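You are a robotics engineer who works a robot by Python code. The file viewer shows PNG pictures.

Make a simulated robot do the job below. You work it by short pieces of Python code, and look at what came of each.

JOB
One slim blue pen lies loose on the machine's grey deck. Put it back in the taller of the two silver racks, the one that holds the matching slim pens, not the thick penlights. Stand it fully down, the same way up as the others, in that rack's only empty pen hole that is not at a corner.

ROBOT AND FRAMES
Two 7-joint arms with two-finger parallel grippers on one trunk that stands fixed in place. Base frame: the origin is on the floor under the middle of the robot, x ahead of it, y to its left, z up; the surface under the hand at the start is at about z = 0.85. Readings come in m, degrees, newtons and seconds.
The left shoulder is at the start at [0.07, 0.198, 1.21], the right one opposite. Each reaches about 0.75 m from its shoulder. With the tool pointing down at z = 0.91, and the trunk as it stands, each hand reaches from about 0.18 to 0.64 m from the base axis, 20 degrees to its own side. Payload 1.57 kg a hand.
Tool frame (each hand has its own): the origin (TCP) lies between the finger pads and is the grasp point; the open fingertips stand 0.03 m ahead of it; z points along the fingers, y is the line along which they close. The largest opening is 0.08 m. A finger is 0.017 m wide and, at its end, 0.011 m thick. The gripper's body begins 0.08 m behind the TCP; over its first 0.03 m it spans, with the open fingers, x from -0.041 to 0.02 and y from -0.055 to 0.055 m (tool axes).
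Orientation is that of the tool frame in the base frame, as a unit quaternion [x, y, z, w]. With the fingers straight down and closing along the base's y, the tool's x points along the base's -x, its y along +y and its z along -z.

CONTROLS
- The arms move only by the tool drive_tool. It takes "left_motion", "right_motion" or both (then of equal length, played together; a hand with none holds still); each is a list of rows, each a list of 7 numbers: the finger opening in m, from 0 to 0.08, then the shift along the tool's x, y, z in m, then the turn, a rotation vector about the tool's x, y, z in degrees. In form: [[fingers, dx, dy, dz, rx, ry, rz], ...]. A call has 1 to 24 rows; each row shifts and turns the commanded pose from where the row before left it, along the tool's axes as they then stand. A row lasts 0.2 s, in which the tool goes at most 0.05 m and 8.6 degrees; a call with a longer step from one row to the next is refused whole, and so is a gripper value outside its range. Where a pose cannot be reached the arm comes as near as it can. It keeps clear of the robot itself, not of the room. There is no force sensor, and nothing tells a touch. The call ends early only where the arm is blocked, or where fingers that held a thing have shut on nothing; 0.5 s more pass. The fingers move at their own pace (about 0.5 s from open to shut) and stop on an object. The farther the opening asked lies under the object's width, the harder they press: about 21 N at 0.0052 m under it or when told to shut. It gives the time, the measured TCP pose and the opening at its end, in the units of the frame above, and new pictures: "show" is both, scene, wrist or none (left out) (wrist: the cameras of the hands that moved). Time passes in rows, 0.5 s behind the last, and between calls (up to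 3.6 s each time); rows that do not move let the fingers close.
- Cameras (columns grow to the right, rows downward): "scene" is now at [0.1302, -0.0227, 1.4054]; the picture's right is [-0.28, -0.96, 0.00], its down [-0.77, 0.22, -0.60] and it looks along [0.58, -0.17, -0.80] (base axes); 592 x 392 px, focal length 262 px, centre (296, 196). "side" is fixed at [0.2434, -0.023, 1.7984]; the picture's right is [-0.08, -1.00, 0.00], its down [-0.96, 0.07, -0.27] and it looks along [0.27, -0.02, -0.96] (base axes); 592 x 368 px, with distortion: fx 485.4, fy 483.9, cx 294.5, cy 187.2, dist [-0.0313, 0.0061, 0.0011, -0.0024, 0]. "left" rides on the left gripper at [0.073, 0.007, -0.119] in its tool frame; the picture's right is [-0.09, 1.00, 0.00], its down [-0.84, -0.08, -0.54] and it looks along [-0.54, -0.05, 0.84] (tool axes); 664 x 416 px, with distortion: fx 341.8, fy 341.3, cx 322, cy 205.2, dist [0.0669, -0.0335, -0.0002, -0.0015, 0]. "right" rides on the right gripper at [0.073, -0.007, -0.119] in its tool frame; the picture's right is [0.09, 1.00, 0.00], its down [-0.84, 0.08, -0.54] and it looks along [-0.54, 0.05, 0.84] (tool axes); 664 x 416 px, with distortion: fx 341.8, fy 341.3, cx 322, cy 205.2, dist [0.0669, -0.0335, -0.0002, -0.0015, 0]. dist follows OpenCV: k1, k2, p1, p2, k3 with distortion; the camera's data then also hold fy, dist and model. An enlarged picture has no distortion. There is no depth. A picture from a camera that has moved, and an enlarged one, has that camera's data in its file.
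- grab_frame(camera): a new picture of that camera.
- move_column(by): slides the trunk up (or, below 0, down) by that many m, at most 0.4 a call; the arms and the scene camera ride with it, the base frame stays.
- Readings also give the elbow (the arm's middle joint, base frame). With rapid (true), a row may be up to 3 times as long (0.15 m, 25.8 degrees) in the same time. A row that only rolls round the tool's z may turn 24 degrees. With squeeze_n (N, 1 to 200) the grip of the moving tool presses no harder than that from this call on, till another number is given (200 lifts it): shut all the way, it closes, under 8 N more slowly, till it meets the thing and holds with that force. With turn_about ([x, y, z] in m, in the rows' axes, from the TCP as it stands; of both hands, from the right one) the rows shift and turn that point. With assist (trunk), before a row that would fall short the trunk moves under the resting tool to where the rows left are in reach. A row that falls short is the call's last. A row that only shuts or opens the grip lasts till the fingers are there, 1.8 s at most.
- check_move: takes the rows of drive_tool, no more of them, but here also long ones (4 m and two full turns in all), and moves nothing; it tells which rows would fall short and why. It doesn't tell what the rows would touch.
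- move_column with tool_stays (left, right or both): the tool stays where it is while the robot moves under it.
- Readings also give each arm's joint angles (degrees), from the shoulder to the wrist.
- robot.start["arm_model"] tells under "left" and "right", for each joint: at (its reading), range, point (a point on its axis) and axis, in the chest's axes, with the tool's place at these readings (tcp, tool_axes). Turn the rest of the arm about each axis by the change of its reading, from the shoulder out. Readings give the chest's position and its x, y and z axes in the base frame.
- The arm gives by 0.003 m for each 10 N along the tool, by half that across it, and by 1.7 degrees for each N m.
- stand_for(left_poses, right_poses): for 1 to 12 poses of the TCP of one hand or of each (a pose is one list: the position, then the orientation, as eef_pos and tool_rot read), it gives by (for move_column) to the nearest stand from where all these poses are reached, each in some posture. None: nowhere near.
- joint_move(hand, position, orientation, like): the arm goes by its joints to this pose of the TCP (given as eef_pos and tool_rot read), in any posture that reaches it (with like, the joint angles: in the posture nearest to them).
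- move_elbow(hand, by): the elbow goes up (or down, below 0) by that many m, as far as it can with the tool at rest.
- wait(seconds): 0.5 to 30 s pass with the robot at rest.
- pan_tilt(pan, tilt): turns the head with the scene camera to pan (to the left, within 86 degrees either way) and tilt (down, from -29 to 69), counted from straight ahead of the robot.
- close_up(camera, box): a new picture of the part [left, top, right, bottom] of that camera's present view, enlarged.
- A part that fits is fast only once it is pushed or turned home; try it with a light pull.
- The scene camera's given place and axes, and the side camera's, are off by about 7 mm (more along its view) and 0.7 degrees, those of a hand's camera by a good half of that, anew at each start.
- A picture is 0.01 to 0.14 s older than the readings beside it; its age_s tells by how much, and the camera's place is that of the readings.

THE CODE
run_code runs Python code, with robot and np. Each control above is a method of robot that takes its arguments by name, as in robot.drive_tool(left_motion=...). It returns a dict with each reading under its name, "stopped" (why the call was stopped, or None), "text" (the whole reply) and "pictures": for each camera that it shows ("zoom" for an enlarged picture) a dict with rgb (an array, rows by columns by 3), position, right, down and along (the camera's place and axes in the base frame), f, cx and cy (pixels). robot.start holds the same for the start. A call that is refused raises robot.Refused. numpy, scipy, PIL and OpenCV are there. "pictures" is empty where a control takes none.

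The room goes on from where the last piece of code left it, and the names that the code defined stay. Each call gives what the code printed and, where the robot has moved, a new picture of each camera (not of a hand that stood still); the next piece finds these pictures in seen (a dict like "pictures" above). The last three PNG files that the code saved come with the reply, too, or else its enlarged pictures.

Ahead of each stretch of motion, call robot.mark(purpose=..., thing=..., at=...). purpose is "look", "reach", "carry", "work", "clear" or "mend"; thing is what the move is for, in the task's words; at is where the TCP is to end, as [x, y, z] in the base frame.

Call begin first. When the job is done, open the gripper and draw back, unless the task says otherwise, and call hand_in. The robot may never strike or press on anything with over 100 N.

Request:
begin()

```text
The code runs in /workdir/runs/start0.
t: 0.0
left_eef_pos: [0.5091, 0.1824, 1.1134]
left_tool_rot: [0.0, 1.0, 0.0, -0.001]
left_opening: 0.08
left_joint angles: [85.1, 38.9, -61.7, 93.0, 87.1, -115.3, 52.5]
left_elbow: [0.2797, 0.3374, 1.2071]
right_eef_pos: [0.4706, -0.2709, 1.102]
right_tool_rot: [0.0, 1.0, 0.001, -0.001]
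right_opening: 0.0801
right_joint angles: [-33.3, 132.9, 38.0, 102.6, 123.5, -79.6, 35.3]
right_elbow: [0.1888, -0.3694, 1.3509]
trunk travel left (down, up): [-0.783, 0.157]
chest position: [0.004, -0.0002, 1.2091]
chest axes: [[1.0, -0.0002, -0.0029], [0.0002, 1.0, 0.0003], [0.0029, -0.0003, 1.0]]
head pan, tilt: [-16.4, 52.8]
at 0 s; pictures: scene, right, left, side
```

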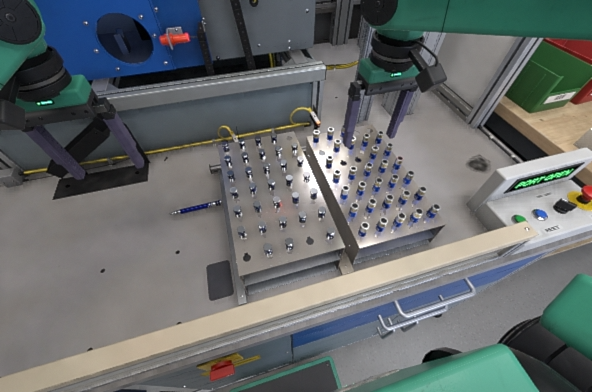

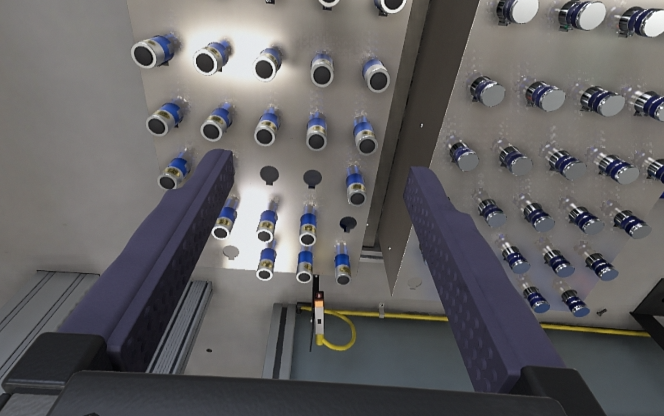

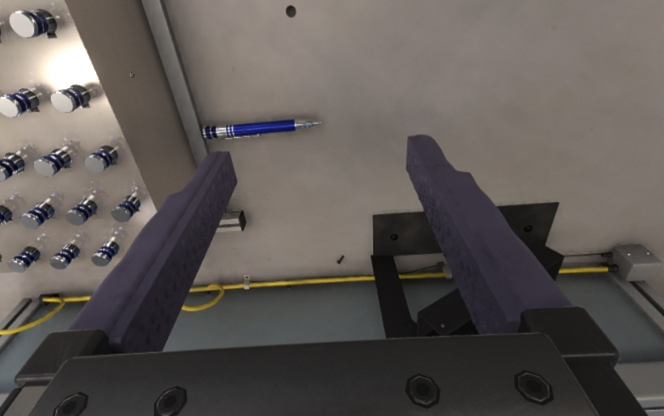

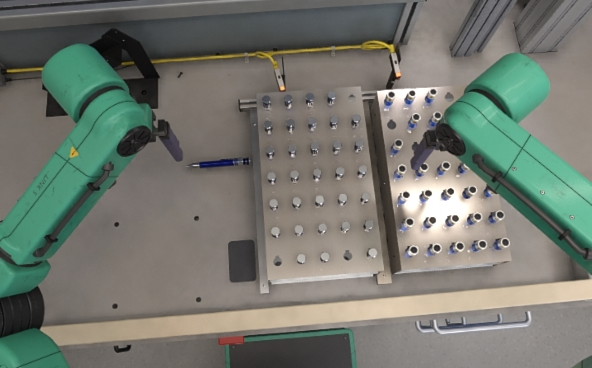

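```python
from PIL import Image
import json
print(robot.start.keys())
print(robot.start['arm_model'])
for k,v in robot.start['pictures'].items():
    print(k,{a:b for a,b in v.items() if a!='rgb'})
z1=robot.close_up(camera='side',box=[230,70,410,300])
z2=robot.close_up(camera='side',box=[175,130,275,195])
z3=robot.close_up(camera='scene',box=[160,120,370,300])
for z in (z1,z2,z3):
    print({a:b for a,b in z['pictures']['zoom'].items() if a!='rgb'}, z['pictures']['zoom']['rgb'].shape)
```

```text
dict_keys(['stopped', 'text', 't', 'left_eef_pos', 'left_tool_rot', 'left_opening', 'left_joint angles', 'left_elbow', 'right_eef_pos', 'right_tool_rot', 'right_opening', 'right_joint angles', 'right_elbow', 'trunk travel left (down, up)', 'chest position', 'chest axes', 'head pan, tilt', 'pictures', 'arm_model'])
{'left': {'at': [85.07, 38.87, -61.69, 92.99, 87.08, -115.28, 52.48], 'range': [[-66.0, 170.0], [-23.0, 147.0], [-147.0, 147.0], [2.0, 144.0], [-164.0, 164.0], [-115.0, 115.0], [-172.0, 172.0]], 'point': [[0.0665, 0.1339, 0.0005], [0.0665, 0.1987, 0.0004], [0.1246, 0.2457, -0.0044], [0.2767, 0.3364, -0.0039], [0.3492, 0.2874, 0.0342], [0.5011, 0.1833, 0.1177], [0.5014, 0.1833, 0.0627]], 'axis': [[0.0, -1.0, 0.0003], [0.083, 0.0003, 0.9966], [-0.7758, -0.6276, 0.0648], [0.2235, -0.3694, -0.902], [-0.5488, 0.7171, -0.4297], [-0.7931, -0.6091, -0.0035], [-0.0046, 0.0002, 1.0]], 'slides': [False, False, False, False, False, False, False], 'tcp': [0.5021, 0.1833, -0.0923], 'tool_axes': [[-1.0, -0.0001, -0.0046], [-0.0001, 1.0, -0.0002], [0.0046, -0.0002, -1.0]]}, 'right': {'at': [-33.28, 132.94, 38.02, 102.61, 123.5, -79.64, 35.34], 'range': [[-66.0, 170.0], [-23.0, 147.0], [-147.0, 147.0], [2.0, 144.0], [-164.0, 164.0], [-115.0, 115.0], [-172.0, 172.0]], 'point': [[0.0665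, -0.1332, 0.0005], [0.0665, -0.198, 0.0006], [0.0944, -0.2529, 0.0433], [0.1846, -0.3692, 0.1417], [0.2735, -0.3346, 0.1408], [0.4625, -0.271, 0.1068], [0.4627, -0.271, 0.0518]], 'axis': [[0.0, -1.0, 0.0003], [-0.8376, 0.0001, 0.5462], [0.3721, -0.7319, 0.5708], [-0.2009, 0.5369, 0.8194], [0.8031, 0.5693, -0.1761], [0.5787, -0.8155, 0.0027], [0.0046, -0.0001, -1.0]], 'slides': [False, False, False, False, False, False, False], 'tcp': [0.4634, -0.2711, -0.1032], 'tool_axes': [[-1.0, -0.0003, -0.0046], [-0.0003, 1.0, -0.0001], [0.0046, -0.0001, -1.0]]}}
scene {'position': array([ 0.1302, -0.0227,  1.4054]), 'right': array([-2.822e-01, -9.594e-01,  6.000e-04]), 'down': array([-0.7659,  0.2249, -0.6024]), 'along': array([ 0.5778, -0.1704, -0.7982]), 'f': 262.2, 'cx': 296.0, 'cy': 196.0, 'age_s': 0.04}
right {'position': array([ 0.3972, -0.2788,  1.2224]), 'right': array([-9.210e-02,  9.957e-01, -2.000e-04]), 'down': array([0.8373, 0.0776, 0.5413]), 'along': array([ 0.5391,  0.0497, -0.8408]), 'f': 341.8, 'cx': 322.0, 'cy': 205.2, 'fy': 341.3, 'dist': array([ 0.0669, -0.0335, -0.0002, -0.0015,  0.    ]), 'model': 'radial', 'age_s': 0.031}
left {'position': array([0.4342, 0.1877, 1.2321]), 'right': array([0.0911, 0.9958, 0.0012]), 'down': array([ 0.8369, -0.0772,  0.5419]), 'along': array([ 0.5398, -0.0484, -0.8404]), 'f': 341.8, 'cx': 322.0, 'cy': 205.2, 'fy': 341.3, 'dist': array([ 0.0669, -0.0335, -0.0002, -0.0015,  0.    ]), 'model': 'radial', 'age_s': 0.05}
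side {'position': array([ 0.2434, -0.023 ,  1.7984]), 'right': array([-0.0767, -0.9971,  0.    ]), 'down': array([-0.9593,  0.0738, -0.2724]), 'along': array([ 0.2716, -0.0209, -0.9622]), 'f': 485.4, 'cx': 294.5, 'cy': 187.2, 'fy': 483.9, 'dist': array([-0.0313,  0.0061,  0.0011, -0.0024,  0.    ]), 'model': 'radial', 'age_s': 0.053}
{'position': array([ 0.2434, -0.023 ,  1.7984]), 'right': array([-0.0767, -0.9971,  0.    ]), 'down': array([-0.9593,  0.0738, -0.2724]), 'along': array([ 0.2716, -0.0209, -0.9622]), 'f': 781.4, 'cx': 254.3, 'cy': 190.3, 'age_s': 0.053} (373, 592, 3)
{'position': array([ 0.2434, -0.023 ,  1.7984]), 'right': array([-0.0767, -0.9971,  0.    ]), 'down': array([-0.9593,  0.0738, -0.2724]), 'along': array([ 0.2716, -0.0209, -0.9622]), 'f': 2773.2, 'cx': 693.3, 'cy': 328.6, 'age_s': 0.053} (373, 592, 3)
{'position': array([ 0.1302, -0.0227,  1.4054]), 'right': array([-2.822e-01, -9.594e-01,  6.000e-04]), 'down': array([-0.7659,  0.2249, -0.6024]), 'along': array([ 0.5778, -0.1704, -0.7982]), 'f': 571.0, 'cx': 363.5, 'cy': 165.5, 'age_s': 0.04} (392, 592, 3)
at 0 s; pictures: 002_zoom.png, 003_zoom.png, 004_zoom.png
```

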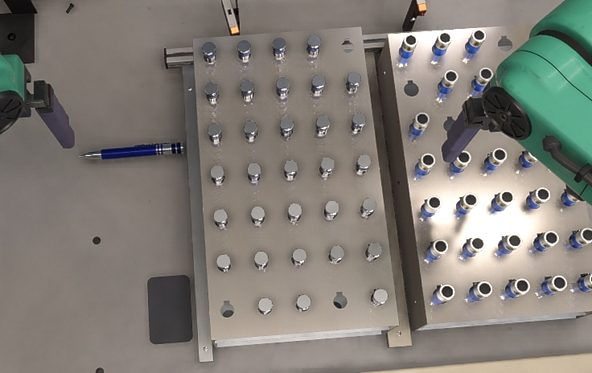

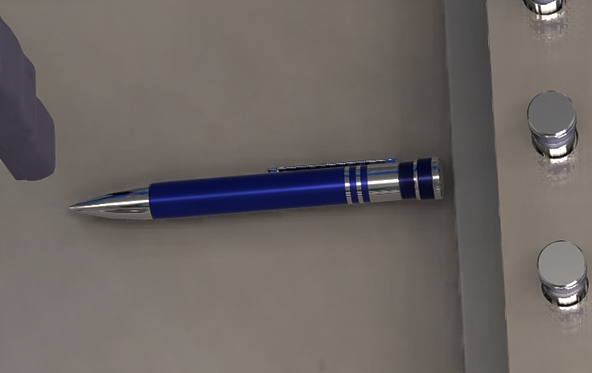

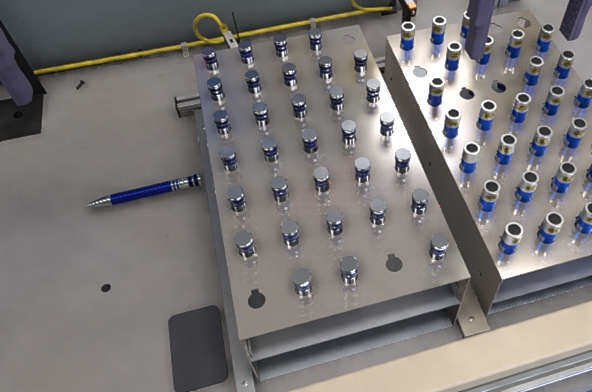

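```python
Z={}
def cu(name,cam,box):
    z=robot.close_up(camera=cam,box=box)['pictures']['zoom']
    Z[name]=z
    print(name,{a:b for a,b in z.items() if a!='rgb'}, z['rgb'].shape)
    return z
Z['side_all']=z1['pictures']['zoom'];Z['side_pen']=z2['pictures']['zoom'];Z['scene_all']=z3['pictures']['zoom']
cu('side_hole','side',[300,225,400,287])
cu('scene_hole','scene',[265,205,365,271])
cu('left_pen','left',[190,85,335,175]);
```

```text
side_hole {'position': array([ 0.2434, -0.023 ,  1.7984]), 'right': array([-0.0767, -0.9971,  0.    ]), 'down': array([-0.9593,  0.0738, -0.2724]), 'along': array([ 0.2716, -0.0209, -0.9622]), 'f': 2858.7, 'cx': -32.4, 'cy': -221.0, 'age_s': 0.053} (373, 592, 3)
scene_hole {'position': array([ 0.1302, -0.0227,  1.4054]), 'right': array([-2.822e-01, -9.594e-01,  6.000e-04]), 'down': array([-0.7659,  0.2249, -0.6024]), 'along': array([ 0.5778, -0.1704, -0.7982]), 'f': 1552.1, 'cx': 183.5, 'cy': -52.6, 'age_s': 0.04} (392, 592, 3)
left_pen {'position': array([0.4342, 0.1877, 1.2321]), 'right': array([0.0911, 0.9958, 0.0012]), 'down': array([ 0.8369, -0.0772,  0.5419]), 'along': array([ 0.5398, -0.0484, -0.8404]), 'f': 1581.3, 'cx': 603.8, 'cy': 553.0, 'age_s': 0.05} (415, 664, 3)
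at 0 s; pictures: 005_zoom.png, 006_zoom.png, 007_zoom.png
```

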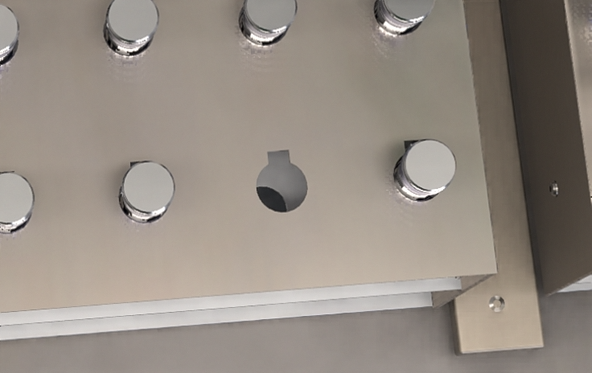

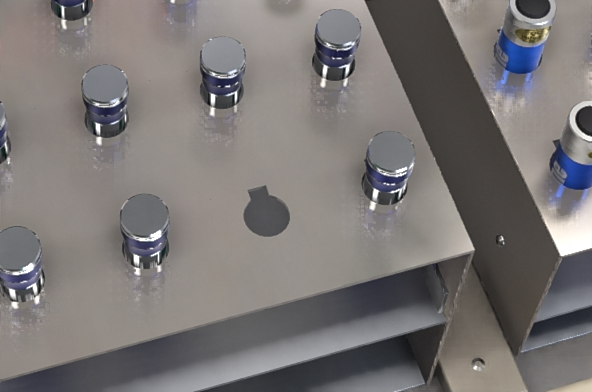

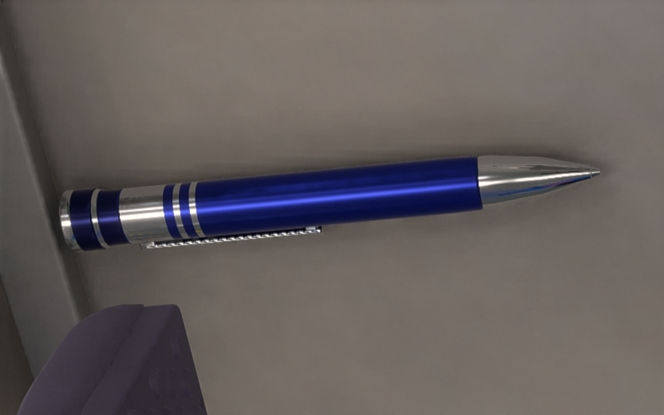

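```python
import cv2
from scipy.spatial.transform import Rotation as R
def axes(c):
    M=np.array([c['right'],c['down'],c['along']]).T
    U,S,Vt=np.linalg.svd(M); return U@Vt
def ray(c,u,v):
    if 'dist' in c:
        K=np.array([[c['f'],0,c['cx']],[0,c['fy'],c['cy']],[0,0,1]])
        p=cv2.undistortPoints(np.array([[[u,v]]],float),K,np.array(c['dist']))[0,0]
    else:
        p=[(u-c['cx'])/c['f'],(v-c['cy'])/c['f']]
    d=axes(c)@np.array([p[0],p[1],1]); return np.array(c['position']),d/np.linalg.norm(d)
def proj(c,P):
    q=(np.atleast_2d(P)-c['position'])@axes(c)
    if 'dist' in c:
        K=np.array([[c['f'],0,c['cx']],[0,c['fy'],c['cy']],[0,0,1]])
        return cv2.projectPoints(q,np.zeros(3),np.zeros(3),K,np.array(c['dist']))[0][:,0]
    return np.c_[c['f']*q[:,0]/q[:,2]+c['cx'],c['f']*q[:,1]/q[:,2]+c['cy']]
def tri(*obs):
    A=np.zeros((3,3));b=np.zeros(3);rs=[]
    for c,u,v in obs:
        o,d=ray(c,u,v);M=np.eye(3)-np.outer(d,d);A+=M;b+=M@o;rs.append((o,M))
    P=np.linalg.solve(A,b)
    return P.round(4),[round(float(np.linalg.norm(M@(P-o))),4) for o,M in rs]
def onz(c,u,v,z):
    o,d=ray(c,u,v);return (o+d*(z-o[2])/d[2])
np.set_printoptions(precision=4,suppress=True)
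print('tip',tri((Z['side_pen'],69,208),(Z['left_pen'],600,172),(Z['scene_all'],87,205)))
print('tip sl',tri((Z['side_pen'],69,208),(Z['left_pen'],600,172)))
print('tip sc',tri((Z['scene_all'],87,205),(Z['left_pen'],600,172)))
print('end',tri((Z['side_pen'],441,178),(Z['left_pen'],65,220),(Z['scene_all'],200,180)))
print('hole',tri((Z['side_hole'],282,187),(Z['scene_hole'],266.5,215)))
print('cap right',tri((Z['side_hole'],430,165),(Z['scene_hole'],391,153)))
print('cap left',tri((Z['side_hole'],149,187),(Z['scene_hole'],145,215)))
for z in (0.857,):
    print(onz(Z['side_pen'],69,208,z),onz(Z['left_pen'],600,172,z),onz(Z['scene_all'],87,205,z))
    print(onz(Z['side_pen'],441,178,z),onz(Z['left_pen'],65,220,z),onz(Z['scene_all'],200,180,z))
cu('scene_pen','scene',[160,180,240,233])
cu('scene_front','scene',[220,220,370,319])
cu('right_pens','right',[440,0,664,200]);
```

```text
tip (array([0.5676, 0.1773, 0.8536]), [0.0044, 0.0027, 0.0044])
tip sl (array([0.5678, 0.1752, 0.8571]), [0.0029, 0.0029])
tip sc (array([0.5621, 0.1771, 0.8594]), [0.0024, 0.0024])
end (array([0.5656, 0.0454, 0.8584]), [0.0065, 0.0033, 0.0076])
hole (array([ 0.353 , -0.122 ,  0.9371]), [0.0044, 0.0044])
cap right (array([ 0.3542, -0.1646,  0.9548]), [0.004, 0.004])
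cap left (array([ 0.3524, -0.0801,  0.9619]), [0.0044, 0.0044])
[0.5709 0.1755 0.857 ] [0.5647 0.1753 0.857 ] [0.5619 0.1795 0.857 ]
[0.572  0.0424 0.857 ] [0.5648 0.0418 0.857 ] [0.561  0.0514 0.857 ]
scene_pen {'position': array([ 0.1302, -0.0227,  1.4054]), 'right': array([-0.2822, -0.9594,  0.0006]), 'down': array([-0.7659,  0.2249, -0.6024]), 'along': array([ 0.5778, -0.1704, -0.7982]), 'f': 1939.1, 'cx': 1006.0, 'cy': 118.3, 'age_s': 0.04} (392, 592, 3)
scene_front {'position': array([ 0.1302, -0.0227,  1.4054]), 'right': array([-0.2822, -0.9594,  0.0006]), 'down': array([-0.7659,  0.2249, -0.6024]), 'along': array([ 0.5778, -0.1704, -0.7982]), 'f': 1034.7, 'cx': 299.9, 'cy': -94.1, 'age_s': 0.04} (392, 592, 3)
right_pens {'position': array([ 0.3972, -0.2788,  1.2224]), 'right': array([-0.0921,  0.9957, -0.0002]), 'down': array([0.8373, 0.0776, 0.5413]), 'along': array([ 0.5391,  0.0497, -0.8408]), 'f': 724.3, 'cx': -47.7, 'cy': 425.5, 'age_s': 0.031} (415, 664, 3)
at 0 s; pictures: 008_zoom.png, 009_zoom.png, 010_zoom.png
```

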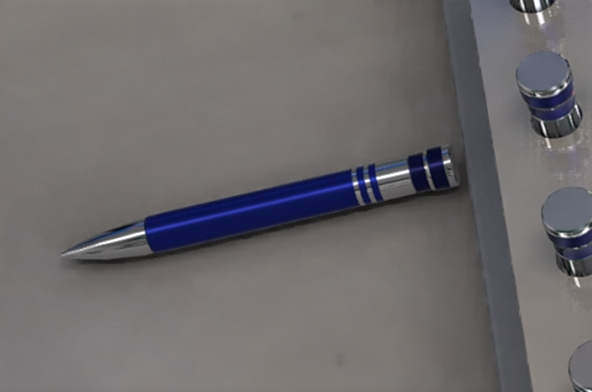

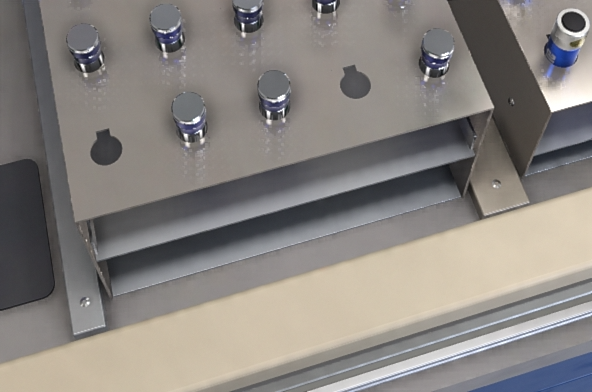

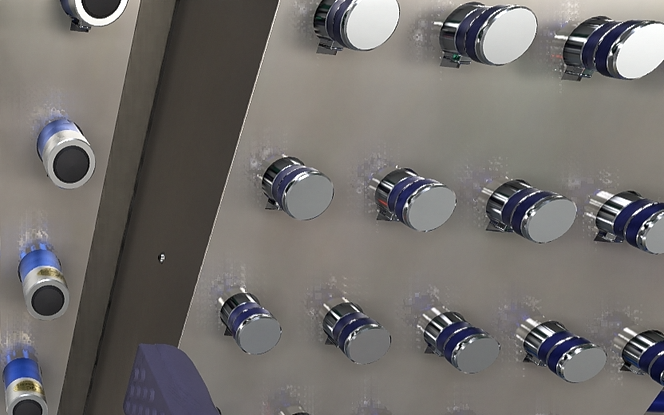

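```python
cu('scene_rhand','scene',[325,20,465,150])
cu('scene_lhand','scene',[0,40,170,200])
cu('left_caps','left',[0,0,250,280]);
```

```text
scene_rhand {'position': array([ 0.1302, -0.0227,  1.4054]), 'right': array([-0.2822, -0.9594,  0.0006]), 'down': array([-0.7659,  0.2249, -0.6024]), 'along': array([ 0.5778, -0.1704, -0.7982]), 'f': 790.6, 'cx': -2.5, 'cy': 530.7, 'age_s': 0.04} (392, 592, 3)
scene_lhand {'position': array([ 0.1302, -0.0227,  1.4054]), 'right': array([-0.2822, -0.9594,  0.0006]), 'down': array([-0.7659,  0.2249, -0.6024]), 'along': array([ 0.5778, -0.1704, -0.7982]), 'f': 642.3, 'cx': 725.2, 'cy': 382.2, 'age_s': 0.04} (392, 592, 3)
left_caps {'position': array([0.4342, 0.1877, 1.2321]), 'right': array([0.0911, 0.9958, 0.0012]), 'down': array([ 0.8369, -0.0772,  0.5419]), 'along': array([ 0.5398, -0.0484, -0.8404]), 'f': 514.8, 'cx': 505.7, 'cy': 302.8, 'age_s': 0.05} (415, 664, 3)
at 0 s; pictures: 011_zoom.png, 012_zoom.png, 013_zoom.png
```

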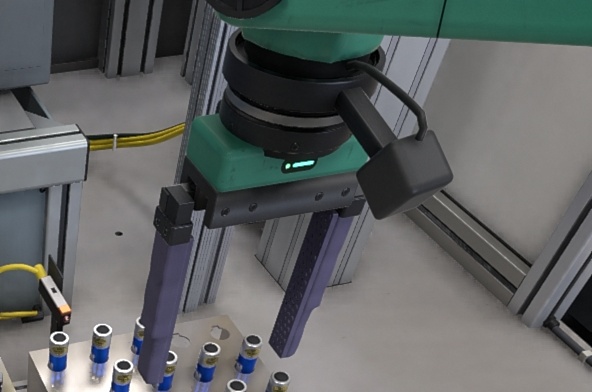

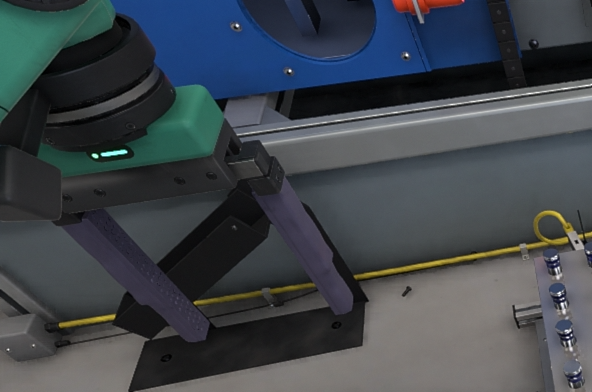

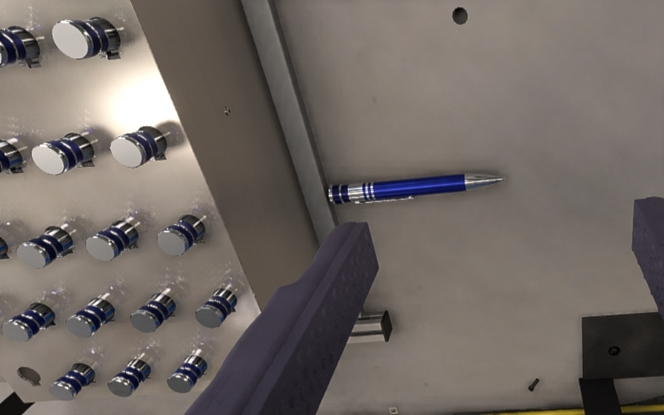

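```python
cu('side_far','side',[235,80,395,180])
cu('scene_far','scene',[200,120,335,209])
cu('right_far','right',[390,130,664,330]);
```

```text
side_far {'position': array([ 0.2434, -0.023 ,  1.7984]), 'right': array([-0.0767, -0.9971,  0.    ]), 'down': array([-0.9593,  0.0738, -0.2724]), 'along': array([ 0.2716, -0.0209, -0.9622]), 'f': 1790.0, 'cx': 219.4, 'cy': 399.1, 'age_s': 0.053} (373, 592, 3)
scene_far {'position': array([ 0.1302, -0.0227,  1.4054]), 'right': array([-0.2822, -0.9594,  0.0006]), 'down': array([-0.7659,  0.2249, -0.6024]), 'along': array([ 0.5778, -0.1704, -0.7982]), 'f': 1149.7, 'cx': 421.0, 'cy': 334.1, 'age_s': 0.04} (392, 592, 3)
right_far {'position': array([ 0.3972, -0.2788,  1.2224]), 'right': array([-0.0921,  0.9957, -0.0002]), 'down': array([0.8373, 0.0776, 0.5413]), 'along': array([ 0.5391,  0.0497, -0.8408]), 'f': 713.7, 'cx': -37.3, 'cy': 156.3, 'age_s': 0.031} (415, 664, 3)
at 0 s; pictures: 014_zoom.png, 015_zoom.png, 016_zoom.png
```

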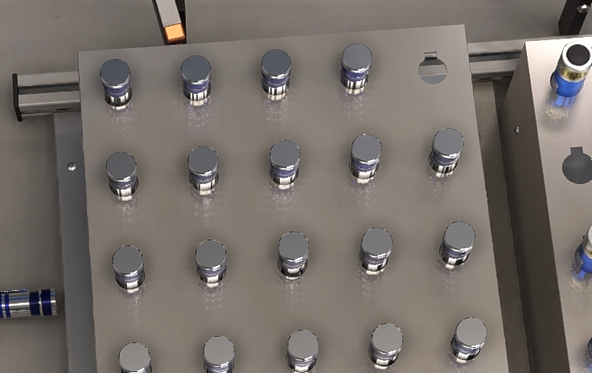

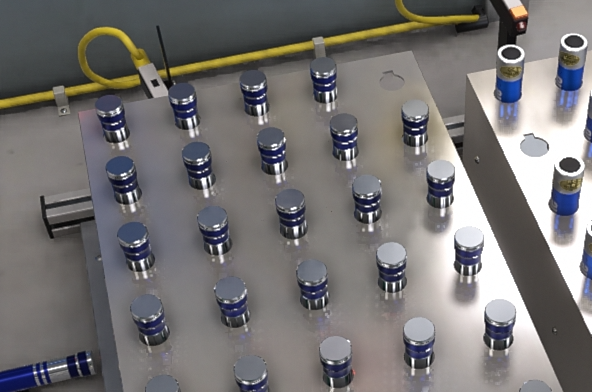

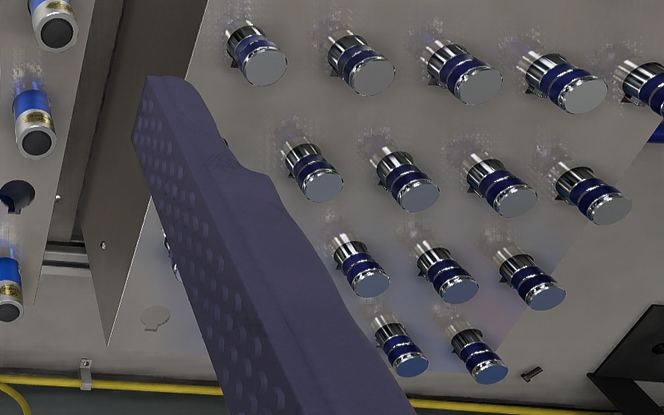

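```python
from scipy.optimize import least_squares
OBS=[]
def add(img,**pts):
    for k,v in pts.items(): OBS.append((img,k,np.array(v,float)))
def addrow(img,r,d):
    for c,v in d.items(): OBS.append((img,f'cap{r}{c}',np.array(v,float)))
E=lambda *l:dict(enumerate(l))
addrow('side_far',6,E((115,72),(196,68),(276,62),(357,56)))
addrow('side_far',5,E((122,166),(203,160),(285,154),(366,147),(448,141)))
addrow('side_far',4,E((128,260),(211,254),(293,245),(376,241),(459,236)))
addrow('side_far',3,E((135,357),(219,350),(303,344),(387,337),(470,332)))
addrow('scene_far',6,E((109,105),(182,92),(253,79),(323,67)))
addrow('scene_far',5,E((121,167),(197,152),(271,138),(343,123),(416,110)))
addrow('scene_far',4,E((133,233),(213,217),(290,201),(367,186),(441,171)))
addrow('scene_far',3,E((147,306),(230,288),(312,271),(392,254),(470,238)))
addrow('scene_far',2,{1:(250,368),2:(336,349),3:(419,330),4:(500,311)})
addrow('left_caps',2,E((72,38)));addrow('left_caps',3,E((128,151),(50,159)))
addrow('left_caps',4,E((173,241),(101,247),(31,253)));addrow('left_caps',5,E((210,315),(145,320),(80,324),(16,329)))
addrow('left_caps',6,{1:(182,381),2:(122,385),3:(64,389)})
addrow('right_far',6,{1:(409,365),0:(490,373)});addrow('right_far',5,{2:(372,285),1:(459,292),0:(547,298)})
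addrow('right_far',4,{3:(324,189),2:(419,197),1:(515,203),0:(610,210)});addrow('right_far',3,{4:(266,68),3:(373,77),2:(479,87),1:(585,96)})
addrow('right_pens',2,{4:(309,197),3:(432,208),2:(551,220)})
addrow('right_pens',1,{3:(510,37)})
addrow('scene_hole',1,{2:(104,85),3:(223,57),4:(338,29)})
addrow('scene_hole',0,{2:(145,215),4:(391,153)})
addrow('side_hole',0,{2:(149,187),4:(430,165)})
add('side_far',h64=(432,70),tFL=(78,51),tFR=(464,25))
add('scene_far',h64=(391,81),tFL=(79,112),tFR=(411,51))
add('left_caps',h64=(28,376),deck1=(460,16))
add('right_far',h64=(155,316),tFR=(108,346))
add('side_hole',h03=(282,187),tNR=(497,273))
add('scene_hole',h03=(266.5,215),tNR=(473,251))
add('scene_front',tNL=(76,222),h00=(106,150))
add('side_all',tNL=(211,341),h00=(227,310),deck1=(96.5,240.5))
add('scene_all',deck1=(105.5,288))
add('side_pen',ptip=(69,208));add('left_pen',ptip=(600,172));add('scene_pen',ptip=(61,256))
names=sorted({o[1] for o in OBS})
cams=['scene','side','left','right']
def corr(c,d):
    c2=dict(c);A=R.from_rotvec(d[3:]).as_matrix()
    M=axes(c)@A
    c2['position']=np.array(c['position'])+axes(c)@d[:3];c2['right'],c2['down'],c2['along']=M.T
    return c2
P0={}
for n in names:
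    o=[o for o in OBS if o[1]==n][0]
    P0[n]=onz(Z[o[0]],*o[2],0.965 if n.startswith('cap') else 0.94 if n[0] in 'ht' else 0.853)
def unpack(x):
    D={c:x[6*i:6*i+6] for i,c in enumerate(cams)}
    return D,x[24],x[25],{n:x[26+3*i:29+3*i] for i,n in enumerate(names)}
def res(x):
    D,zc,zt,P=unpack(x);r=[]
    C={k:corr(Z[k],D[k.split('_')[0]]) for k in {o[0] for o in OBS}}
    for img,n,uv in OBS: r+=list((proj(C[img],P[n])[0]-uv)/1.0)
    for c in cams:
        s=1 if c in('scene','side') else .55
        r+=list(D[c][:3]/(np.array([.004,.004,.006])*s))+list(D[c][3:]/np.radians(.45*s))
    for n in names:
        if n.startswith('cap'): r.append((P[n][2]-zc)/.0003)
        elif n[0] in 'ht': r.append((P[n][2]-zt)/.0002)
    r.append((P['ptip'][2]-P['deck1'][2]-.006)/.001)
    return np.array(r)
x0=np.r_[np.zeros(24),.965,.94,np.concatenate([P0[n] for n in names])]
s=least_squares(res,x0,x_scale=.001)
D,zc,zt,P=unpack(s.x)
print(np.sqrt(np.mean(s.fun[:2*len(OBS)]**2)),zc,zt)
for c in cams: print(c,D[c][:3],np.degrees(D[c][3:]))
for n in names: print(n,P[n])
cov=np.linalg.inv(s.jac.T@s.jac);print(np.sqrt(np.diag(cov))[24:26])
```

```text
0.5254974188901842 0.9847690859633813 0.964419236182065
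scene [ 0.0038 -0.005  -0.0004] [ 0.5051  0.1349 -0.2243]
side [0.0004 0.0033 0.0058] [ 0.1948 -0.1269  0.1937]
left [ 0.0017  0.0043 -0.0013] [-0.4199  0.0192 -0.2157]
right [ 0.0004 -0.0044  0.001 ] [-0.1389 -0.2934 -0.2887]
cap02 [ 0.3494 -0.0807  0.9848]
cap04 [ 0.3491 -0.1605  0.9848]
cap12 [ 0.3983 -0.0805  0.9848]
cap13 [ 0.3983 -0.1205  0.9847]
cap14 [ 0.398  -0.1605  0.9848]
cap20 [ 0.447  -0.0015  0.9848]
cap21 [ 0.4478 -0.0407  0.9848]
cap22 [ 0.4473 -0.0807  0.9848]
cap23 [ 0.4473 -0.1206  0.9848]
cap24 [ 0.4477 -0.1609  0.9847]
cap30 [ 0.4966 -0.0011  0.9849]
cap31 [ 0.4966 -0.0408  0.985 ]
cap32 [ 0.4966 -0.0809  0.9847]
cap33 [ 0.4966 -0.1209  0.9847]
cap34 [ 0.4964 -0.1608  0.9847]
cap40 [ 0.5454 -0.0009  0.9848]
cap41 [ 0.5455 -0.0411  0.9848]
cap42 [ 0.5462 -0.081   0.9849]
cap43 [ 0.5458 -0.1208  0.9848]
cap44 [ 0.545  -0.1608  0.9848]
cap50 [ 0.5942 -0.0008  0.9849]
cap51 [ 0.5945 -0.0408  0.9848]
cap52 [ 0.5942 -0.0808  0.9848]
cap53 [ 0.5944 -0.1209  0.9849]
cap54 [ 0.5945 -0.1613  0.9847]
cap60 [ 0.6446 -0.001   0.9848]
cap61 [ 0.6439 -0.041   0.9844]
cap62 [ 0.6438 -0.0808  0.9847]
cap63 [ 0.6438 -0.121   0.9845]
deck1 [0.4623 0.1569 0.8503]
h00 [ 0.3493 -0.0004  0.9644]
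h03 [ 0.349  -0.1205  0.9644]
h64 [ 0.6437 -0.1611  0.9644]
ptip [0.5722 0.1761 0.856 ]
tFL [0.6681 0.0175 0.9644]
tFR [ 0.6669 -0.18    0.9644]
tNL [0.3193 0.018  0.9644]
tNR [ 0.3194 -0.1791  0.9644]
[0.0027 0.0028]
at 0 s; pictures: none, as the robot has not moved
```

```python
C={k:corr(Z[k],D[k.split('_')[0]]) for k in Z}
zp=.857
for nm,uv in dict(tip=(600,172),coneA=(478,156),coneB=(482,209),barA=(196,182),barB=(203,235),capA=(66,191),capB=(72,250),capA2=(94,189),capB2=(103,248),neckA=(121,189),neckB=(129,243),clipT=(146,246),clipE=(322,230)).items():
    print(nm,onz(C['left_pen'],*uv,zp))
for nm,uv in dict(tip=(69,208),coneA=(149,184),coneB=(152,218),capA=(438,157),capB=(442,199)).items():
    print('side',nm,onz(C['side_pen'],*uv,zp))
for nm,uv in dict(tip=(61,256),coneA=(145,217),coneB=(152,253),capA=(452,145),capB=(459,185)).items():
    print('scene',nm,onz(C['scene_pen'],*uv,zp))
def onx(c,u,v,x):
    o,d=ray(c,u,v);return (o+d*(x-o[0])/d[0])
for uv in [(97,261),(474,156),(113,295),(462,195)]: print('plate',onx(C['scene_front'],*uv,0.3194))
# project right-hand frame in the scene zoom
st=robot.start
Rr=R.from_quat(st['right_tool_rot']).as_matrix();pr=np.array(st['right_eef_pos'])
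im=Z['scene_rhand']['rgb'].copy()
im=cv2.resize(im,None,fx=2,fy=2,interpolation=cv2.INTER_CUBIC)
def dot(im,c,Pt,col=(255,0,0),s=2):
    for uv in proj(c,Pt): cv2.circle(im,(int(round(uv[0]*s)),int(round(uv[1]*s))),3,col,-1)
cam=np.array([.073,-.007,-.119]);cr=np.array([.09,1,0]);cd=np.array([-.84,.08,-.54]);ca=np.array([-.54,.05,.84])
dot(im,C['scene_rhand'],pr+Rr@cam)
for a in(-1,1):
    for b in(-1,1):
        dot(im,C['scene_rhand'],pr+Rr@(cam+.0125*(a*cr+b*cd)),(255,255,0))
        dot(im,C['scene_rhand'],pr+Rr@(cam+.0125*(a*cr+b*cd)-.025*ca),(0,255,255))
        dot(im,C['scene_rhand'],pr+Rr@np.array([a*.0085,b*.04,.03]),(0,255,0))
    for x in(-.041,.02): dot(im,C['scene_rhand'],pr+Rr@np.array([x,a*.055,-.08]),(255,0,255))
Image.fromarray(im).save('a.png')
def frame(x,z):
    x=np.array(x,float);z=np.array(z,float);z/=np.linalg.norm(z);x-=z*(x@z);x/=np.linalg.norm(x)
    return R.from_matrix(np.c_[x,np.cross(z,x),z])
Rg=frame([0,-1,0],[0,0,-1]);pg=np.array([.572,.051,.882])
th=np.radians(30);zf=np.array([np.sin(th),-np.cos(th),0]);Rf=frame([0,0,1],zf)
H=np.array([.349,-.1205,.9644])
pf=H-.025*zf+[0,0,.04];pa=H-.025*zf+[0,0,.15]
poses=[list(p)+list(r.as_quat()) for p,r in((pg,Rg),(pa,Rf),(pf,Rf))]
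print(robot.stand_for(left_poses=poses)['text'])
for p in poses: print(robot.stand_for(left_poses=[p])['text'])
```

```text
tip [0.5721 0.1761 0.857 ]
coneA [0.5654 0.1466 0.857 ]
coneB [0.579  0.1458 0.857 ]
barA [0.5659 0.0761 0.857 ]
barB [0.5797 0.0746 0.857 ]
capA [0.5653 0.0433 0.857 ]
capB [0.5807 0.0405 0.857 ]
capA2 [0.5654 0.0504 0.857 ]
capB2 [0.5809 0.0485 0.857 ]
neckA [0.566  0.0571 0.857 ]
neckB [0.5801 0.0555 0.857 ]
clipT [0.5813 0.0596 0.857 ]
clipE [0.581  0.1049 0.857 ]
side tip [0.5715 0.1759 0.857 ]
side coneA [0.5783 0.1473 0.857 ]
side coneB [0.5654 0.1466 0.857 ]
side capA [0.5802 0.0441 0.857 ]
side capB [0.5643 0.0435 0.857 ]
scene tip [0.5713 0.1757 0.857 ]
scene coneA [0.58   0.1481 0.857 ]
scene coneB [0.564  0.1461 0.857 ]
scene capA [0.582  0.0431 0.857 ]
scene capB [0.5637 0.0427 0.857 ]
plate [0.3194 0.0166 0.9126]
plate [ 0.3194 -0.1774  0.9112]
plate [0.3194 0.0162 0.86  ]
plate [ 0.3194 -0.178   0.8593]
by: None
by: None
by: 0.0
by: 0.0
at 0 s; pictures: scene, side, a.png
```

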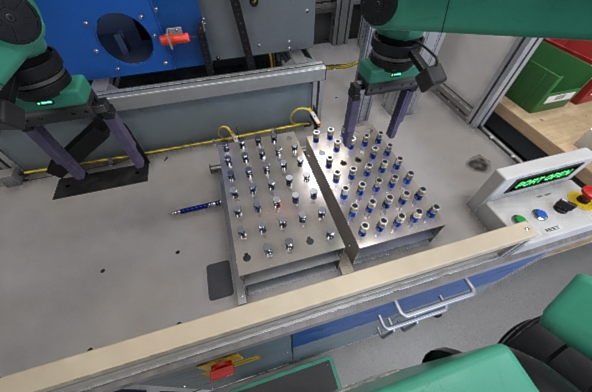

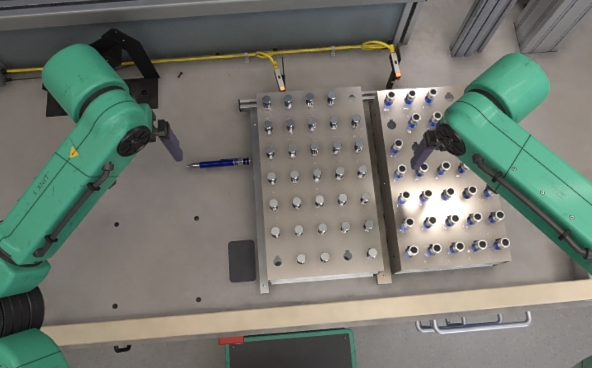

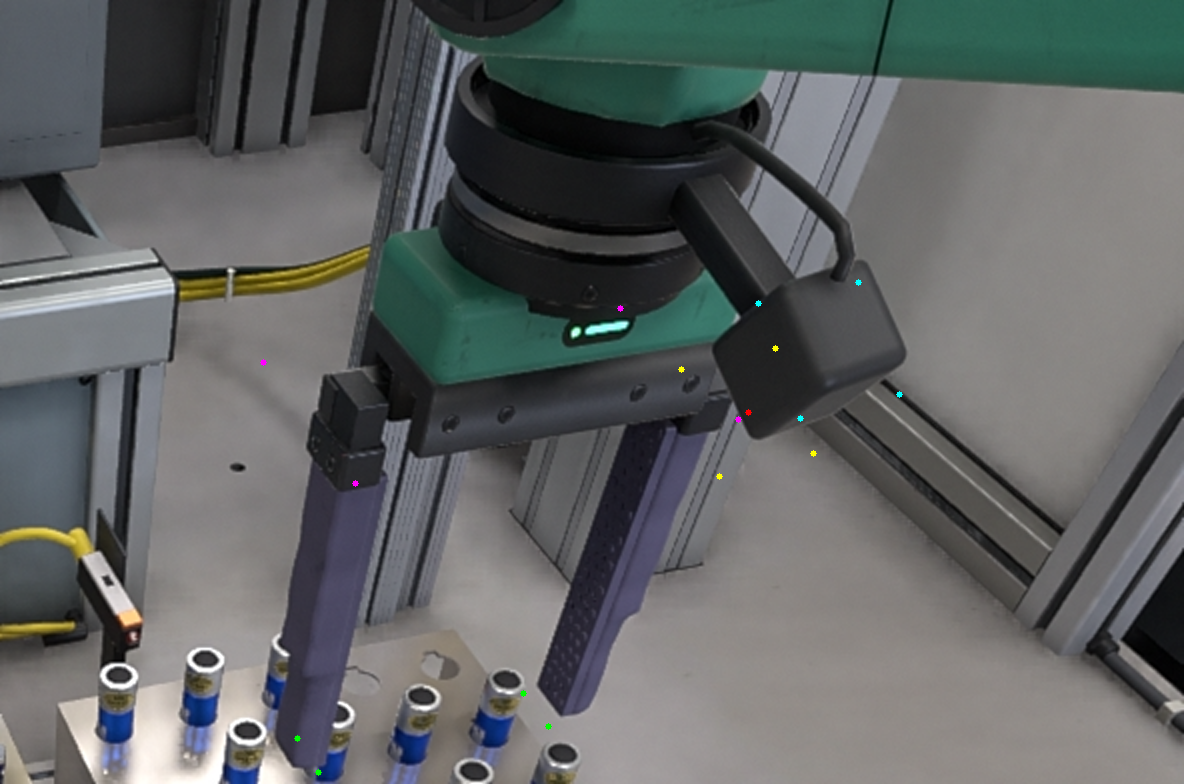

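```python
AM=robot.start['arm_model']
def chest(st): return np.array(st['chest position']),np.array(st['chest axes']).T
def fk(q,hand='left',ch=None,full=False):
    m=AM[hand];Rm=np.eye(3);t=np.zeros(3);pts=[]
    for i in range(7):
        a=np.array(m['axis'][i]);a=a/np.linalg.norm(a);p=np.array(m['point'][i])
        pts.append(Rm@p+t)
        Ri=R.from_rotvec(a*np.radians(q[i]-m['at'][i])).as_matrix()
        t=Rm@(p-Ri@p)+t;Rm=Rm@Ri
    p=Rm@np.array(m['tcp'])+t;Rt=Rm@np.array(m['tool_axes']).T
    cp,cR=ch if ch is not None else chest(robot.start)
    if full: return cp+cR@p,R.from_matrix(cR@Rt),[cp+cR@x for x in pts]
    return cp+cR@p,R.from_matrix(cR@Rt)
q0=np.array(robot.start['left_joint angles'])
print(fk(q0,full=True))
def ik(p,Rt,q,hand='left',ch=None,w=1e-5):
    lo,hi=np.array(AM[hand]['range']).T
    q=np.clip(q,lo+.01,hi-.01)
    def f(x):
        a,b=fk(x,hand,ch);return np.r_[a-p,.2*(b*Rt.inv()).as_rotvec(),w*(x-q)]
    s=least_squares(f,q,bounds=(lo,hi),x_scale=10,max_nfev=60)
    return s.x,np.linalg.norm(s.fun[:3]),np.degrees(np.linalg.norm(s.fun[3:6])/.2)
cp,cR=chest(robot.start)
for dz in(0,-.05,-.1,-.15,-.2):
    for y in (.051,.125):
        print(dz,y,ik(np.array([.572,y,.882]),Rg,q0,ch=(cp+[0,0,dz],cR)))
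def rows_to(p0,R0,p1,R1,op,n=1):
    out=[];pp,Rp=p0,R0;rv=(R0.inv()*R1).as_rotvec()
    for i in range(1,n+1):
        p=p0+(p1-p0)*i/n;Rn=R0*R.from_rotvec(rv*i/n)
        out.append([op]+list(Rp.inv().apply(p-pp))+list(np.degrees((Rp.inv()*Rn).as_rotvec())));pp,Rp=p,Rn
    return [[float(a) for a in r] for r in out]
pl=np.array(robot.start['left_eef_pos']);Rl=R.from_quat(robot.start['left_tool_rot'])
print(robot.check_move(left_motion=rows_to(pl,Rl,pg,Rg,.04,4))['text'])
```

```text
(array([0.5058, 0.1832, 1.1156]), Rotation.from_matrix(array([[-1.    , -0.0005,  0.0017],
                            [-0.0005,  1.    ,  0.0004],
                            [-0.0017,  0.0004, -1.    ]])), [array([0.0705, 0.1337, 1.2094]), array([0.0705, 0.1985, 1.2094]), array([0.1286, 0.2455, 1.2044]), array([0.2807, 0.3363, 1.2046]), array([0.3533, 0.2872, 1.2425]), array([0.5054, 0.1831, 1.3256]), array([0.5056, 0.1832, 1.2706])])
0 0.051 (array([ 69.2626,   2.3232, -75.4976,  46.5313,  65.8179, -85.2089,
       132.5735]), np.float64(3.7279182367434806e-06), np.float64(0.0010430663066594897))
0 0.125 (array([ 65.9338,  16.0131, -71.3031,  58.716 ,  64.408 , -87.4506,
       129.4569]), np.float64(1.6759305262050943e-06), np.float64(0.0007861693029664941))
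-0.05 0.051 (array([ 71.8095,   5.168 , -70.7485,  53.964 ,  65.1355, -92.8038,
       135.0891]), np.float64(3.388586400113405e-06), np.float64(0.0006702470457384098))
-0.05 0.125 (array([ 69.622 ,  18.438 , -68.9608,  64.5383,  66.4465, -93.9574,
       131.6876]), np.float64(1.2939598213019804e-06), np.float64(0.000769112758713504))
-0.1 0.051 (array([ 76.0622,   6.1726, -68.1687,  57.1707,  67.1476, -98.8151,
       136.5365]), np.float64(2.9936601329954077e-06), np.float64(0.0006327983310631633))
-0.1 0.125 (array([ 74.2583,  19.368 , -67.1596,  67.1939,  69.2921, -99.7147,
       133.0581]), np.float64(1.1833764920497967e-06), np.float64(0.0007445022750976276))
-0.15 0.051 (array([  82.1803,    6.1757,  -67.9321,   57.1278,   71.5482, -103.1677,
        137.2897]), np.float64(3.6025206542031502e-06), np.float64(0.0005456692875528373))
-0.15 0.125 (array([  79.7053,   19.0394,  -65.8034,   67.0583,   72.4176, -104.8651,
        133.6307]), np.float64(1.1615239126713955e-06), np.float64(0.0007194329790545048))
-0.2 0.051 (array([  87.6569,    3.7541,  -64.9473,   53.1273,   72.5459, -108.1836,
        136.0423]), np.float64(9.907182806376907e-06), np.float64(0.001132322965947961))
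-0.2 0.125 (array([  85.9086,   17.4454,  -64.9151,   64.045 ,   75.3963, -109.4522,
        133.218 ]), np.float64(1.2050229386735793e-06), np.float64(0.0007091199956030773))
every row is in reach
at 0 s; pictures: scene, side
```

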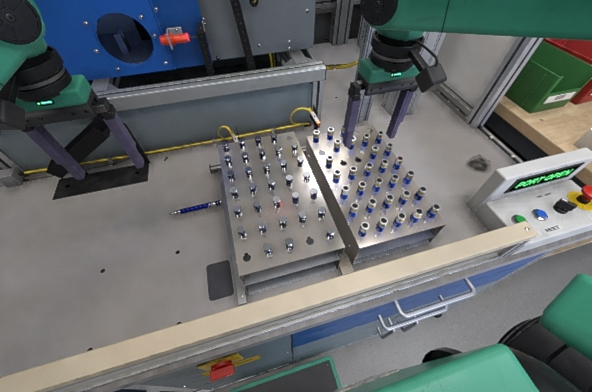

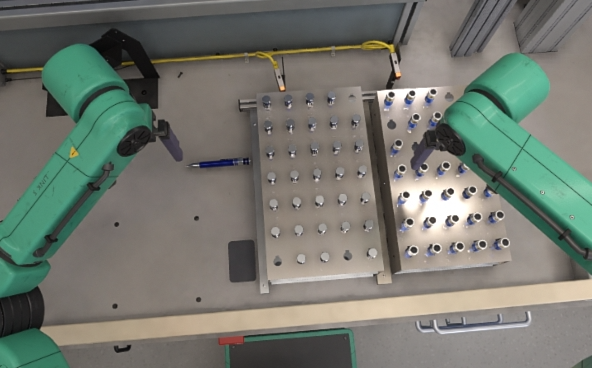

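```python
pu=pg+[0,.01,.16]
way=[(pl,Rl),(pu,Rg),(pg,Rg),(pu,Rg),(pa,Rf),(pf,Rf)]
ns=[3,2,2,10,3]
rows=[]
for (a,b),n in zip(zip(way[:-1],way[1:]),ns): rows+=rows_to(a[0],a[1],b[0],b[1],.04,n)
print(robot.check_move(left_motion=rows)['text'])
q=q0.copy();p=pl.copy();Rc=Rl
for r in rows:
    p=p+Rc.apply(r[1:4]);Rc=Rc*R.from_rotvec(np.radians(r[4:]))
    q,e1,e2=ik(p,Rc,q);print(p,q.round(0),round(e1,4),round(e2,1),fk(q,full=True)[2][3])
# rail
for z in(.88,.9,.92,.94,.96):
    print(z,onz(C['scene_front'],300,288,z),onz(corr(robot.start['pictures']['side'],D['side']),320,304,z))
for pp,rr in ((pg+[0,0,.005],Rg),(pg+[0,0,.03],Rg),(pu,Rg)):
    print(pp,robot.stand_for(left_poses=[list(pp)+list(rr.as_quat())])['text'])
cu('left_fL','left',[170,130,280,200]);cu('left_fR','left',[370,115,480,185]);cu('side_lf','side',[130,105,230,170]);
```

```text
left hand would fall short: row 16, 17, 18, 19 (row 16: joint 4, 5 at its end (1 is at the shoulder); short by 0.027 m and 9.0 degrees; another posture of the arm reaches the last pose; with assist the robot looks for a place from which the rows are in reach)
[0.5301 0.1419 1.0896] [  84.   30.  -65.   85.   82. -112.   82.] 0.0 0.0 [0.3    0.3003 1.1975]
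[0.551  0.1015 1.0658] [  83.   20.  -67.   74.   78. -108.  111.] 0.0 0.0 [0.3136 0.2598 1.1918]
[0.572 0.061 1.042] [  83.    8.  -68.   59.   73. -104.  137.] 0.0 0.0 [0.321  0.2085 1.1911]
[0.572 0.056 0.962] [ 76.   8. -72.  58.  70. -95. 137.] 0.0 0.0 [0.316  0.2063 1.1558]
[0.572 0.051 0.882] [ 70.   3. -77.  47.  67. -85. 133.] 0.0 0.0 [0.3081 0.1827 1.129 ]
[0.572 0.056 0.962] [ 76.   8. -73.  58.  70. -95. 137.] 0.0 0.0 [0.316  0.2065 1.1562]
[0.572 0.061 1.042] [  84.    8.  -69.   59.   74. -104.  137.] 0.0 0.0 [0.321  0.2087 1.1916]
[0.5484 0.045  1.0492] [  78.   18.  -63.   78.   76. -101.  148.] 0.0 0.0 [0.3133 0.25   1.17  ]
[0.5249 0.029  1.0565] [ 72.  24. -58.  93.  77. -97. 156.] 0.0 0.0 [0.3008 0.2794 1.1493]
[0.5013 0.013  1.0637] [ 65.  30. -53. 105.  77. -90. 163.] 0.0 0.0 [0.2849 0.3023 1.1291]
[ 0.4778 -0.0029  1.071 ] [ 58.  34. -50. 117.  74. -83. 169.] 0.0 0.0 [0.2661 0.3205 1.1093]
[ 0.4542 -0.0189  1.0782] [ 44.  31. -40. 126.  65. -81. 172.] 0.0 0.0 [0.2411 0.3122 1.064 ]
[ 0.4307 -0.0349  1.0854] [ 30.  24. -34. 134.  55. -81. 172.] 0.0 0.0 [0.2068 0.2859 1.0172]
[ 0.4071 -0.0509  1.0927] [ 18.  20. -33. 141.  45. -75. 172.] 0.0 0.0 [0.1679 0.2687 0.9887]
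[ 0.3836 -0.0669  1.0999] [ -7. -23. -30. 144.  22. -91. 141.] 0.0002 0.0 [0.065  0.088  0.9838]
[ 0.36   -0.0829  1.1072] [-17. -23. -36. 144.  23. -78. 137.] 0.0173 1.4 [0.0267 0.086  0.989 ]
[ 0.3365 -0.0988  1.1144] [-30. -23. -42. 144.  26. -63. 128.] 0.0273 1.3 [-0.0246  0.0837  1.0071]
[ 0.3365 -0.0988  1.0777] [-13.  22. -51. 144.  12. -29. 172.] 0.0004 0.1 [0.0324 0.2704 0.9717]
[ 0.3365 -0.0988  1.0411] [-15.  25. -51. 139.  15. -21. 170.] 0.0 0.0 [0.0266 0.2833 0.977 ]
[ 0.3365 -0.0988  1.0044] [-15.  27. -51. 133.  17. -13. 168.] 0.0 0.0 [0.027  0.2926 0.9805]
0.88 [ 0.2898 -0.0761  0.88  ] [ 0.2766 -0.0702  0.88  ]
0.9 [ 0.2839 -0.0742  0.9   ] [ 0.2759 -0.0692  0.9   ]
0.92 [ 0.2779 -0.0724  0.92  ] [ 0.2751 -0.0682  0.92  ]
0.94 [ 0.272  -0.0706  0.94  ] [ 0.2743 -0.0672  0.94  ]
0.96 [ 0.266  -0.0687  0.96  ] [ 0.2736 -0.0661  0.96  ]
[0.572 0.051 0.887] by: None
[0.572 0.051 0.912] by: None
[0.572 0.061 1.042] by: None
left_fL {'position': array([0.4342, 0.1877, 1.2321]), 'right': array([0.0911, 0.9958, 0.0012]), 'down': array([ 0.8369, -0.0772,  0.5419]), 'along': array([ 0.5398, -0.0484, -0.8404]), 'f': 2031.5, 'cx': 901.9, 'cy': 445.6, 'age_s': 0.05} (415, 664, 3)
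left_fR {'position': array([0.4342, 0.1877, 1.2321]), 'right': array([0.0911, 0.9958, 0.0012]), 'down': array([ 0.8369, -0.0772,  0.5419]), 'along': array([ 0.5398, -0.0484, -0.8404]), 'f': 2031.5, 'cx': -274.8, 'cy': 533.9, 'age_s': 0.05} (415, 664, 3)
side_lf {'position': array([ 0.2434, -0.023 ,  1.7984]), 'right': array([-0.0767, -0.9971,  0.    ]), 'down': array([-0.9593,  0.0738, -0.2724]), 'along': array([ 0.2716, -0.0209, -0.9622]), 'f': 2766.2, 'cx': 949.4, 'cy': 471.5, 'age_s': 0.053} (373, 592, 3)
at 0 s; pictures: scene, side, 028_zoom.png, 029_zoom.png, 030_zoom.png
```

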